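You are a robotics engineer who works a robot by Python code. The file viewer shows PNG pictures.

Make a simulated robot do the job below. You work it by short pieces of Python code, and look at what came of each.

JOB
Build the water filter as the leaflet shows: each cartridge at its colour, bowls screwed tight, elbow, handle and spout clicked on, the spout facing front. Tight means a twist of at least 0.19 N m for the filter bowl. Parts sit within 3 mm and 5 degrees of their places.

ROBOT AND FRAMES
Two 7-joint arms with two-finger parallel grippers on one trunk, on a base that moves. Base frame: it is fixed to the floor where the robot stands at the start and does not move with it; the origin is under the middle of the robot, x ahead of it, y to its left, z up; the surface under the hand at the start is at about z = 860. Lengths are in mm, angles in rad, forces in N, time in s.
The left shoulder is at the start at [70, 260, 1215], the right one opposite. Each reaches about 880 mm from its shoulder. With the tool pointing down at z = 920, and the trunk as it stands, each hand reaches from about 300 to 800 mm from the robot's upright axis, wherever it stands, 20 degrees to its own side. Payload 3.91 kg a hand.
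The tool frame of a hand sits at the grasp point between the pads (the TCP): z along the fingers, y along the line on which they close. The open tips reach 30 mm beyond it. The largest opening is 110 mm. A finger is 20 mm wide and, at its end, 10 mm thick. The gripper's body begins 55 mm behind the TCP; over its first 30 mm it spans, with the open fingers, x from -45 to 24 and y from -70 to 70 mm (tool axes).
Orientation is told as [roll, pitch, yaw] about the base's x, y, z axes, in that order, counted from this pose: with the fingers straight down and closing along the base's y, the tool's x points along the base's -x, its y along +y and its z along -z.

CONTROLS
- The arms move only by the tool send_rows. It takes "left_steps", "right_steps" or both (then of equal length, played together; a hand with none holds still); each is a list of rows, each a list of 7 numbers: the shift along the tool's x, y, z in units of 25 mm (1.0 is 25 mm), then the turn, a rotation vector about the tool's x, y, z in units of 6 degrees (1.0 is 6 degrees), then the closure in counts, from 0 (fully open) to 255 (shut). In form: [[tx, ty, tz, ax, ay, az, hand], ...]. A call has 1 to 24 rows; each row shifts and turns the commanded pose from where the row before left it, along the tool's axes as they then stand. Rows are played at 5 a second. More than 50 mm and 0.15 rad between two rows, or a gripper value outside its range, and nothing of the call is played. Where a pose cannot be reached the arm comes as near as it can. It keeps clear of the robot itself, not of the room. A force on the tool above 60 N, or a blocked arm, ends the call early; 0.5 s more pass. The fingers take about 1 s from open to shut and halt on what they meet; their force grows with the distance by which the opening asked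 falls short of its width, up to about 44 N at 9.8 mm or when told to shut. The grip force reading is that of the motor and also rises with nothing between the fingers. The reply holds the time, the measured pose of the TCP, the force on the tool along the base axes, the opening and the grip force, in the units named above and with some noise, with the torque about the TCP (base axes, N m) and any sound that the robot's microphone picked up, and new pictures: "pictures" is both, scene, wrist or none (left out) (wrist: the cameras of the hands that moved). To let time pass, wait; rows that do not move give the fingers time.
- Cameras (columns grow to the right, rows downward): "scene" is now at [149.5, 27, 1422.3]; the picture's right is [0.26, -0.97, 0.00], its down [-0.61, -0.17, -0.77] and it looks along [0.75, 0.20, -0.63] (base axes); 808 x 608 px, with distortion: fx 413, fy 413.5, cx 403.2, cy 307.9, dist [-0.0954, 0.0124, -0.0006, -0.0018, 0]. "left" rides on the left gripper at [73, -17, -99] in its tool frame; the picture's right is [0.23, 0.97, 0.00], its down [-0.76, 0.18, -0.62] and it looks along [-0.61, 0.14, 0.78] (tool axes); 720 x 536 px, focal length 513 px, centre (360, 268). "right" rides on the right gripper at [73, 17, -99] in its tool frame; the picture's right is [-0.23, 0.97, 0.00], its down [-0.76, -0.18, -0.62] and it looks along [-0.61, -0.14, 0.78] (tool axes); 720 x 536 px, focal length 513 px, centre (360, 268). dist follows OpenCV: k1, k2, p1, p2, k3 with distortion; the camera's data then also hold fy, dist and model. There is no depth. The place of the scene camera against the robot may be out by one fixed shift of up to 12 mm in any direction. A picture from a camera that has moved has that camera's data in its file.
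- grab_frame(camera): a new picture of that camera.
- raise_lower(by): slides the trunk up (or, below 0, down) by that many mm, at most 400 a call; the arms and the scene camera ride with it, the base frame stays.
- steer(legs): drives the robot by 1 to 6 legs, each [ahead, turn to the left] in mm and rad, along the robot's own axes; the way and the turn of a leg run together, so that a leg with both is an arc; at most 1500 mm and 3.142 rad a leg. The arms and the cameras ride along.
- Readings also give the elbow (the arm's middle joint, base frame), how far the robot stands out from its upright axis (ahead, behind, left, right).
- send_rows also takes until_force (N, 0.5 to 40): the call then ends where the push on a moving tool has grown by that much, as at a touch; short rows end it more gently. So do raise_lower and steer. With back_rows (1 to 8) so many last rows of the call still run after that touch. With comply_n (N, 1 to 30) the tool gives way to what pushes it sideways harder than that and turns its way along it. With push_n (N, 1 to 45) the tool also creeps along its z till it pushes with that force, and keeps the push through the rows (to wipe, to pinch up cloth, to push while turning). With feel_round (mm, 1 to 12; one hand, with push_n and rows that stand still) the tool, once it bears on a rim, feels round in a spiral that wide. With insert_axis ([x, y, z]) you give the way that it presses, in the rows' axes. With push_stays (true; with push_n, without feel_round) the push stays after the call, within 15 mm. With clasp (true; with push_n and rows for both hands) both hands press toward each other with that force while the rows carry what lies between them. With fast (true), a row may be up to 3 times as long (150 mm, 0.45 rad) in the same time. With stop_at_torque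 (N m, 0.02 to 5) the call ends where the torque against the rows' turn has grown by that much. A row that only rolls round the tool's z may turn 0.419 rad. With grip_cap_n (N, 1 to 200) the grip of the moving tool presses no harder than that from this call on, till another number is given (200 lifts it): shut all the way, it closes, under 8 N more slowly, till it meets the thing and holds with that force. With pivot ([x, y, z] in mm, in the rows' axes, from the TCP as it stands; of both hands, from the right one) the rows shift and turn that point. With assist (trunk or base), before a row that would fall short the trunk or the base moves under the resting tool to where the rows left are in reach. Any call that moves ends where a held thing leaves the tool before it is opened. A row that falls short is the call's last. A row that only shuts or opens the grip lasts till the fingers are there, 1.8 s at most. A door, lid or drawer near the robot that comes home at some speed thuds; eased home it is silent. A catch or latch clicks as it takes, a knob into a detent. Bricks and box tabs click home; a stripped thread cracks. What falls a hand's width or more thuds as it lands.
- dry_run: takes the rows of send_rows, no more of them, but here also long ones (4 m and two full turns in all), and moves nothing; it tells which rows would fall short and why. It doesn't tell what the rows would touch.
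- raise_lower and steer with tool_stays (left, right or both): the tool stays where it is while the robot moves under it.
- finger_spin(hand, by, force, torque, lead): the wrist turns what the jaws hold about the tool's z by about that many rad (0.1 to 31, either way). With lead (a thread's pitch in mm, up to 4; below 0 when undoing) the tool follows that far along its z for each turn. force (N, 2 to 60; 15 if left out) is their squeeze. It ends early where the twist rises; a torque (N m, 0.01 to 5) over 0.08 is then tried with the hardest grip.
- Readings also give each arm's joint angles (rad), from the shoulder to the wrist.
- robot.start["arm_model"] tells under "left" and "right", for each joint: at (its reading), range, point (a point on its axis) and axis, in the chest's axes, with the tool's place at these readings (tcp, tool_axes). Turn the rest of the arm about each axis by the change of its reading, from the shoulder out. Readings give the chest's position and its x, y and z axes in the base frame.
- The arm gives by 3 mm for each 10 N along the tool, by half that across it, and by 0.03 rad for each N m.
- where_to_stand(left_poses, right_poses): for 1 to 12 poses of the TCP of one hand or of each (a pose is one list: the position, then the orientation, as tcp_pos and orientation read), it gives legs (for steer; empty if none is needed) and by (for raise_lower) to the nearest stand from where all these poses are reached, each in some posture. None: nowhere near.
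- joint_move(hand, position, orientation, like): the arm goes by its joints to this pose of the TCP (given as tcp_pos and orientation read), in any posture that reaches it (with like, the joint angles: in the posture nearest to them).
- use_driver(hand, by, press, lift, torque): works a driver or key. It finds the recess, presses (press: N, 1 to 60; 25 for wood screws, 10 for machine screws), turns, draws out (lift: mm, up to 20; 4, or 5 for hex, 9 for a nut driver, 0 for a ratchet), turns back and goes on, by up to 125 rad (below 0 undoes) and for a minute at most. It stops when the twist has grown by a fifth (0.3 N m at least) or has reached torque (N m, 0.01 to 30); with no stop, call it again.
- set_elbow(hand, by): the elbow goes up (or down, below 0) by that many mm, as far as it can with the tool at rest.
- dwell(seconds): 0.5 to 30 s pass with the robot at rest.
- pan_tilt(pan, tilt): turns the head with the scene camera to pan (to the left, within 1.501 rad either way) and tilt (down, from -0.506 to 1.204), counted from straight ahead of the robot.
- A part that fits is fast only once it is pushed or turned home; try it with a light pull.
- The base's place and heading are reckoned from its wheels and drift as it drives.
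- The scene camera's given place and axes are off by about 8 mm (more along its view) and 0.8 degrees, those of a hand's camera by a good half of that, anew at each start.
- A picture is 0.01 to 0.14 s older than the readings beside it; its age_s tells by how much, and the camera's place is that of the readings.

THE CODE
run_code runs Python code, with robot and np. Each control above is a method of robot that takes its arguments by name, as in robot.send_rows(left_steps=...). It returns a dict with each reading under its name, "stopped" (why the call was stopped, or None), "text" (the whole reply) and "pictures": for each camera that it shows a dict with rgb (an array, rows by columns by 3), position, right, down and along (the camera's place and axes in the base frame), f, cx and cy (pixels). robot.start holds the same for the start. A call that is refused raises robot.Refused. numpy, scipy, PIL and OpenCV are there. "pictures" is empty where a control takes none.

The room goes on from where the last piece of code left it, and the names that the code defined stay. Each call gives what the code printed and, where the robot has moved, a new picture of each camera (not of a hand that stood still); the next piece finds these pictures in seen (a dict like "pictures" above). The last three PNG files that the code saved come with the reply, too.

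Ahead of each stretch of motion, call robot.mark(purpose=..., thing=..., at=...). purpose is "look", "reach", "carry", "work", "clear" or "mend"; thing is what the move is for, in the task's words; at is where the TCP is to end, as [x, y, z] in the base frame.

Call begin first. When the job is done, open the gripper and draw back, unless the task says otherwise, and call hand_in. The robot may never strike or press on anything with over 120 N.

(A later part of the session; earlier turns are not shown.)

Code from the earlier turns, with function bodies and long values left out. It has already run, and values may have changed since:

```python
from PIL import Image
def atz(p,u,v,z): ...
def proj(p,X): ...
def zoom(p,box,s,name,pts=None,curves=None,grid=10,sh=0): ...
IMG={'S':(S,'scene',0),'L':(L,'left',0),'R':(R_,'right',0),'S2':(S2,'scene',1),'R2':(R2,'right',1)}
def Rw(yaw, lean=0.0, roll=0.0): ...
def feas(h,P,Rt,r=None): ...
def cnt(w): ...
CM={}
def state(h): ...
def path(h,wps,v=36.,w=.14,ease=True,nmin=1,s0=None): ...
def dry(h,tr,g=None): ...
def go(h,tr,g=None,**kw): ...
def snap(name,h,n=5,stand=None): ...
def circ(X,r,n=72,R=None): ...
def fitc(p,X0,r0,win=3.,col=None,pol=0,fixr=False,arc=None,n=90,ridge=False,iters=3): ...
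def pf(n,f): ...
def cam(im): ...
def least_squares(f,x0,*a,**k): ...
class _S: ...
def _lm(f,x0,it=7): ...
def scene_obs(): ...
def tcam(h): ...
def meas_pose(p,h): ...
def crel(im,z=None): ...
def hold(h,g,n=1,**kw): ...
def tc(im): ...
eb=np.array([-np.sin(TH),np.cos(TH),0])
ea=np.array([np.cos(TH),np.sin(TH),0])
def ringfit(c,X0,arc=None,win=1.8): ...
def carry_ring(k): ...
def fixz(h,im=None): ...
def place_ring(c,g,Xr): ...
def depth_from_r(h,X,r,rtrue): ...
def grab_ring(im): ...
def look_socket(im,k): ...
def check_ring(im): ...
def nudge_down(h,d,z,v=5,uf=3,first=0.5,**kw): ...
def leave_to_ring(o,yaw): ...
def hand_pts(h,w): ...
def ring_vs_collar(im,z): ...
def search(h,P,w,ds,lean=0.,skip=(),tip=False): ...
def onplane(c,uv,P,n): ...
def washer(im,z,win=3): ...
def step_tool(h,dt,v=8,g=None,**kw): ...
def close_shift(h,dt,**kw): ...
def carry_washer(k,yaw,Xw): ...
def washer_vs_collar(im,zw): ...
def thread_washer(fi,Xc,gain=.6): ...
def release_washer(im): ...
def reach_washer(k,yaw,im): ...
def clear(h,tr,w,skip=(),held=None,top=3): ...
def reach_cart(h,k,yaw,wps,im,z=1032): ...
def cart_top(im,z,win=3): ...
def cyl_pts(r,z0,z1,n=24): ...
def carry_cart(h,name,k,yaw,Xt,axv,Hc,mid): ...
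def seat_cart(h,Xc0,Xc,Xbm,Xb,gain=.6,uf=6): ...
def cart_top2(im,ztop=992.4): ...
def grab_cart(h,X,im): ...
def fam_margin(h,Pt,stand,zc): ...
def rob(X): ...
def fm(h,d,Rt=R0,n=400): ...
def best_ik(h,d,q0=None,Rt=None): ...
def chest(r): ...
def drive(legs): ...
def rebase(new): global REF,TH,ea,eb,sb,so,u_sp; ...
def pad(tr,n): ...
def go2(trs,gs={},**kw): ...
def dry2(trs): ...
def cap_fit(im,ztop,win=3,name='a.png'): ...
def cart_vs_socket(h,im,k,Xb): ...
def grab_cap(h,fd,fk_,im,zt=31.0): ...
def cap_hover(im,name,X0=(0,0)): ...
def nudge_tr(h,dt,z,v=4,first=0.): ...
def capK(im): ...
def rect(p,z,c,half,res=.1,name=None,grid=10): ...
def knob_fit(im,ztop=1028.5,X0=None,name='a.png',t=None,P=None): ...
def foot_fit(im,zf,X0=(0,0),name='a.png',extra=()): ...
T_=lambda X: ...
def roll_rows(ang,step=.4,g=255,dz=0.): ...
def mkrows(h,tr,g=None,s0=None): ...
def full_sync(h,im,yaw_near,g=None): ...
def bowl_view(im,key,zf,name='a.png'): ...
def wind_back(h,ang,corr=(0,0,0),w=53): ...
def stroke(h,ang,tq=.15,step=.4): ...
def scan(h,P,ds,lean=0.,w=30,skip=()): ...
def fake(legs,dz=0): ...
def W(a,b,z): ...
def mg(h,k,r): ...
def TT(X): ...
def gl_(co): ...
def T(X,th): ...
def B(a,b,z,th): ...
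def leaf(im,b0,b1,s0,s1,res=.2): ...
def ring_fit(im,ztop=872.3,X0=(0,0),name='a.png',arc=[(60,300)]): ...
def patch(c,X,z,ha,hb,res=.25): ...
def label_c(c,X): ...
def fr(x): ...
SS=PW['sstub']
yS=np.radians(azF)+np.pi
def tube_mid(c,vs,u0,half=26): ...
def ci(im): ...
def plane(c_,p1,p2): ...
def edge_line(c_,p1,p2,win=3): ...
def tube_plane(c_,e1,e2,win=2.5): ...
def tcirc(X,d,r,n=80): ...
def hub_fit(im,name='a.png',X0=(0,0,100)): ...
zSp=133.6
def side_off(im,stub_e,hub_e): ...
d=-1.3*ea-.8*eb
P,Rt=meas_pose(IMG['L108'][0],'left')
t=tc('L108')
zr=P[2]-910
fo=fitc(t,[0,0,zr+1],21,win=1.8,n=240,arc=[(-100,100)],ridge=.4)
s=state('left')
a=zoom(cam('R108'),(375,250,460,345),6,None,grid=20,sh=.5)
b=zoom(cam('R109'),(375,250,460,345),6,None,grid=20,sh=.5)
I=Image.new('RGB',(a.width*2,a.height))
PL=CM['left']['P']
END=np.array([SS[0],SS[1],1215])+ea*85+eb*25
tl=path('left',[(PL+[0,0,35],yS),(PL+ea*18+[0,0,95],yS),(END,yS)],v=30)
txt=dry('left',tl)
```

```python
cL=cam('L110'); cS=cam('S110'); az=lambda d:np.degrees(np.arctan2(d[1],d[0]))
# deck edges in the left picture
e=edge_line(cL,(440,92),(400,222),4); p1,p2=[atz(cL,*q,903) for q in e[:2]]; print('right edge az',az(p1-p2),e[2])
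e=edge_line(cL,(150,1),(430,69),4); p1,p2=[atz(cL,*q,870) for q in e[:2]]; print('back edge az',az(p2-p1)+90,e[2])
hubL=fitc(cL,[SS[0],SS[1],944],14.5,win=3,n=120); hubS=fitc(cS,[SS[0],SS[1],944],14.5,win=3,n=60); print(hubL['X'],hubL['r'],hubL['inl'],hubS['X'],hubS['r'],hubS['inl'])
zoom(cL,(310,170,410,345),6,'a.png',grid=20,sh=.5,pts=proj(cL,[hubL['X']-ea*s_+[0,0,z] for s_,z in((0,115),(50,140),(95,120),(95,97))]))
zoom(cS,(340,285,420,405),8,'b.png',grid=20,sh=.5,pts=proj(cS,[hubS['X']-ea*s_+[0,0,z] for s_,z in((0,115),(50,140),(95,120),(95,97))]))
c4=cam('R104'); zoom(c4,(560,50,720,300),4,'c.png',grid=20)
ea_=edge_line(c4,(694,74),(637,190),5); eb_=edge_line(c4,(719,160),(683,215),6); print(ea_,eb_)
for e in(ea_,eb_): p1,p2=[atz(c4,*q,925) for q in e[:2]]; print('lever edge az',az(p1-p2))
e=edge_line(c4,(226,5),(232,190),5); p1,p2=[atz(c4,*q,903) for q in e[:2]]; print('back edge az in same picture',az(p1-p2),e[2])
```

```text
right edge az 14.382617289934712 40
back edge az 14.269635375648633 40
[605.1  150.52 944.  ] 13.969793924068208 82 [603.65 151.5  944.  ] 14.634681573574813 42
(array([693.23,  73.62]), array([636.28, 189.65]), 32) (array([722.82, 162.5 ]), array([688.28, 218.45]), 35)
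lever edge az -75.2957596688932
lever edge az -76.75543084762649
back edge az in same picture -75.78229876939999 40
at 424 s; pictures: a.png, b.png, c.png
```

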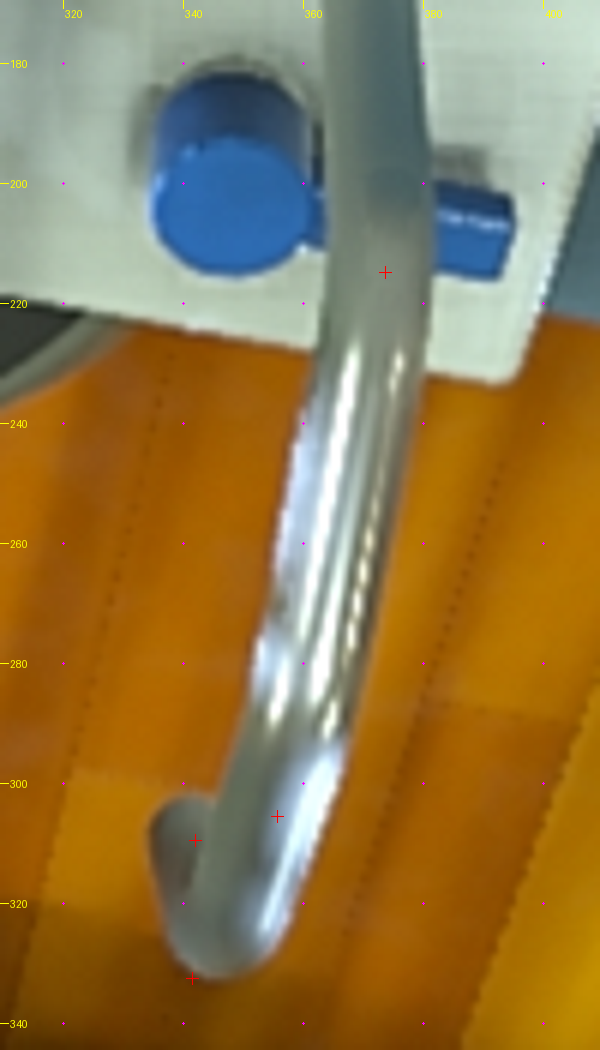

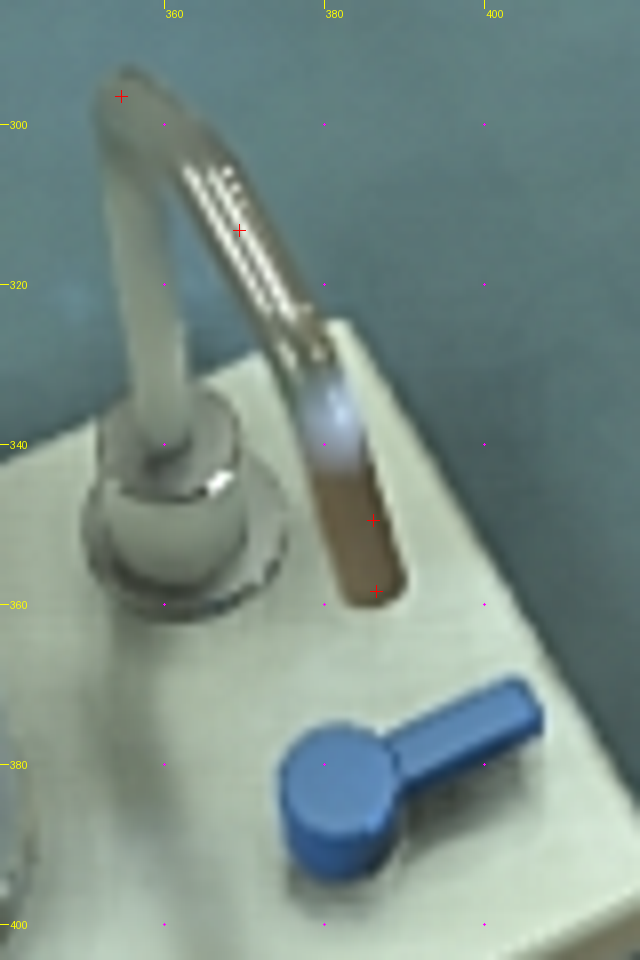

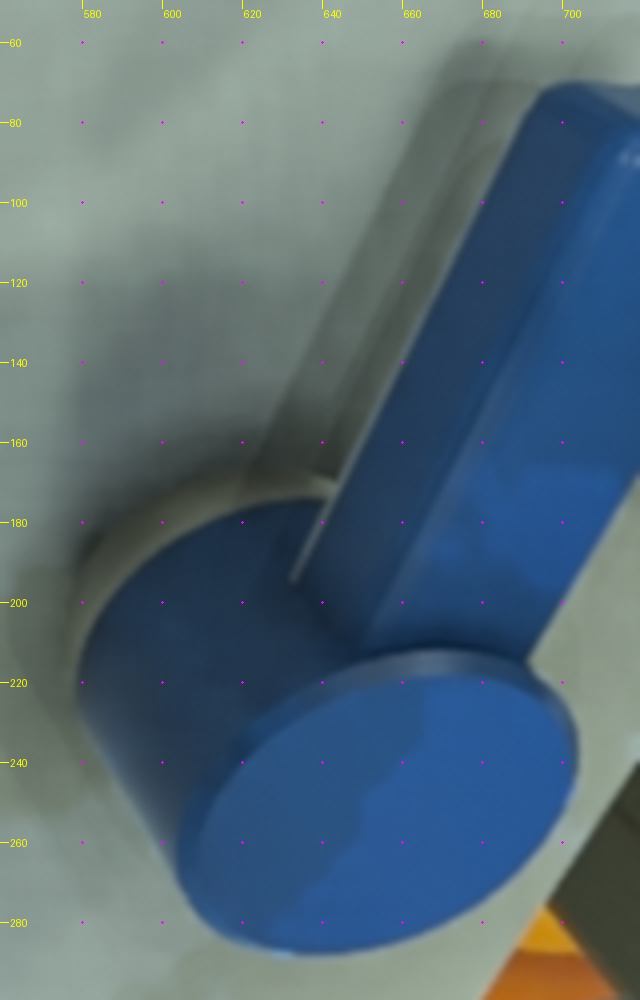

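Request:
hand_in()

```text
Handed in.
```

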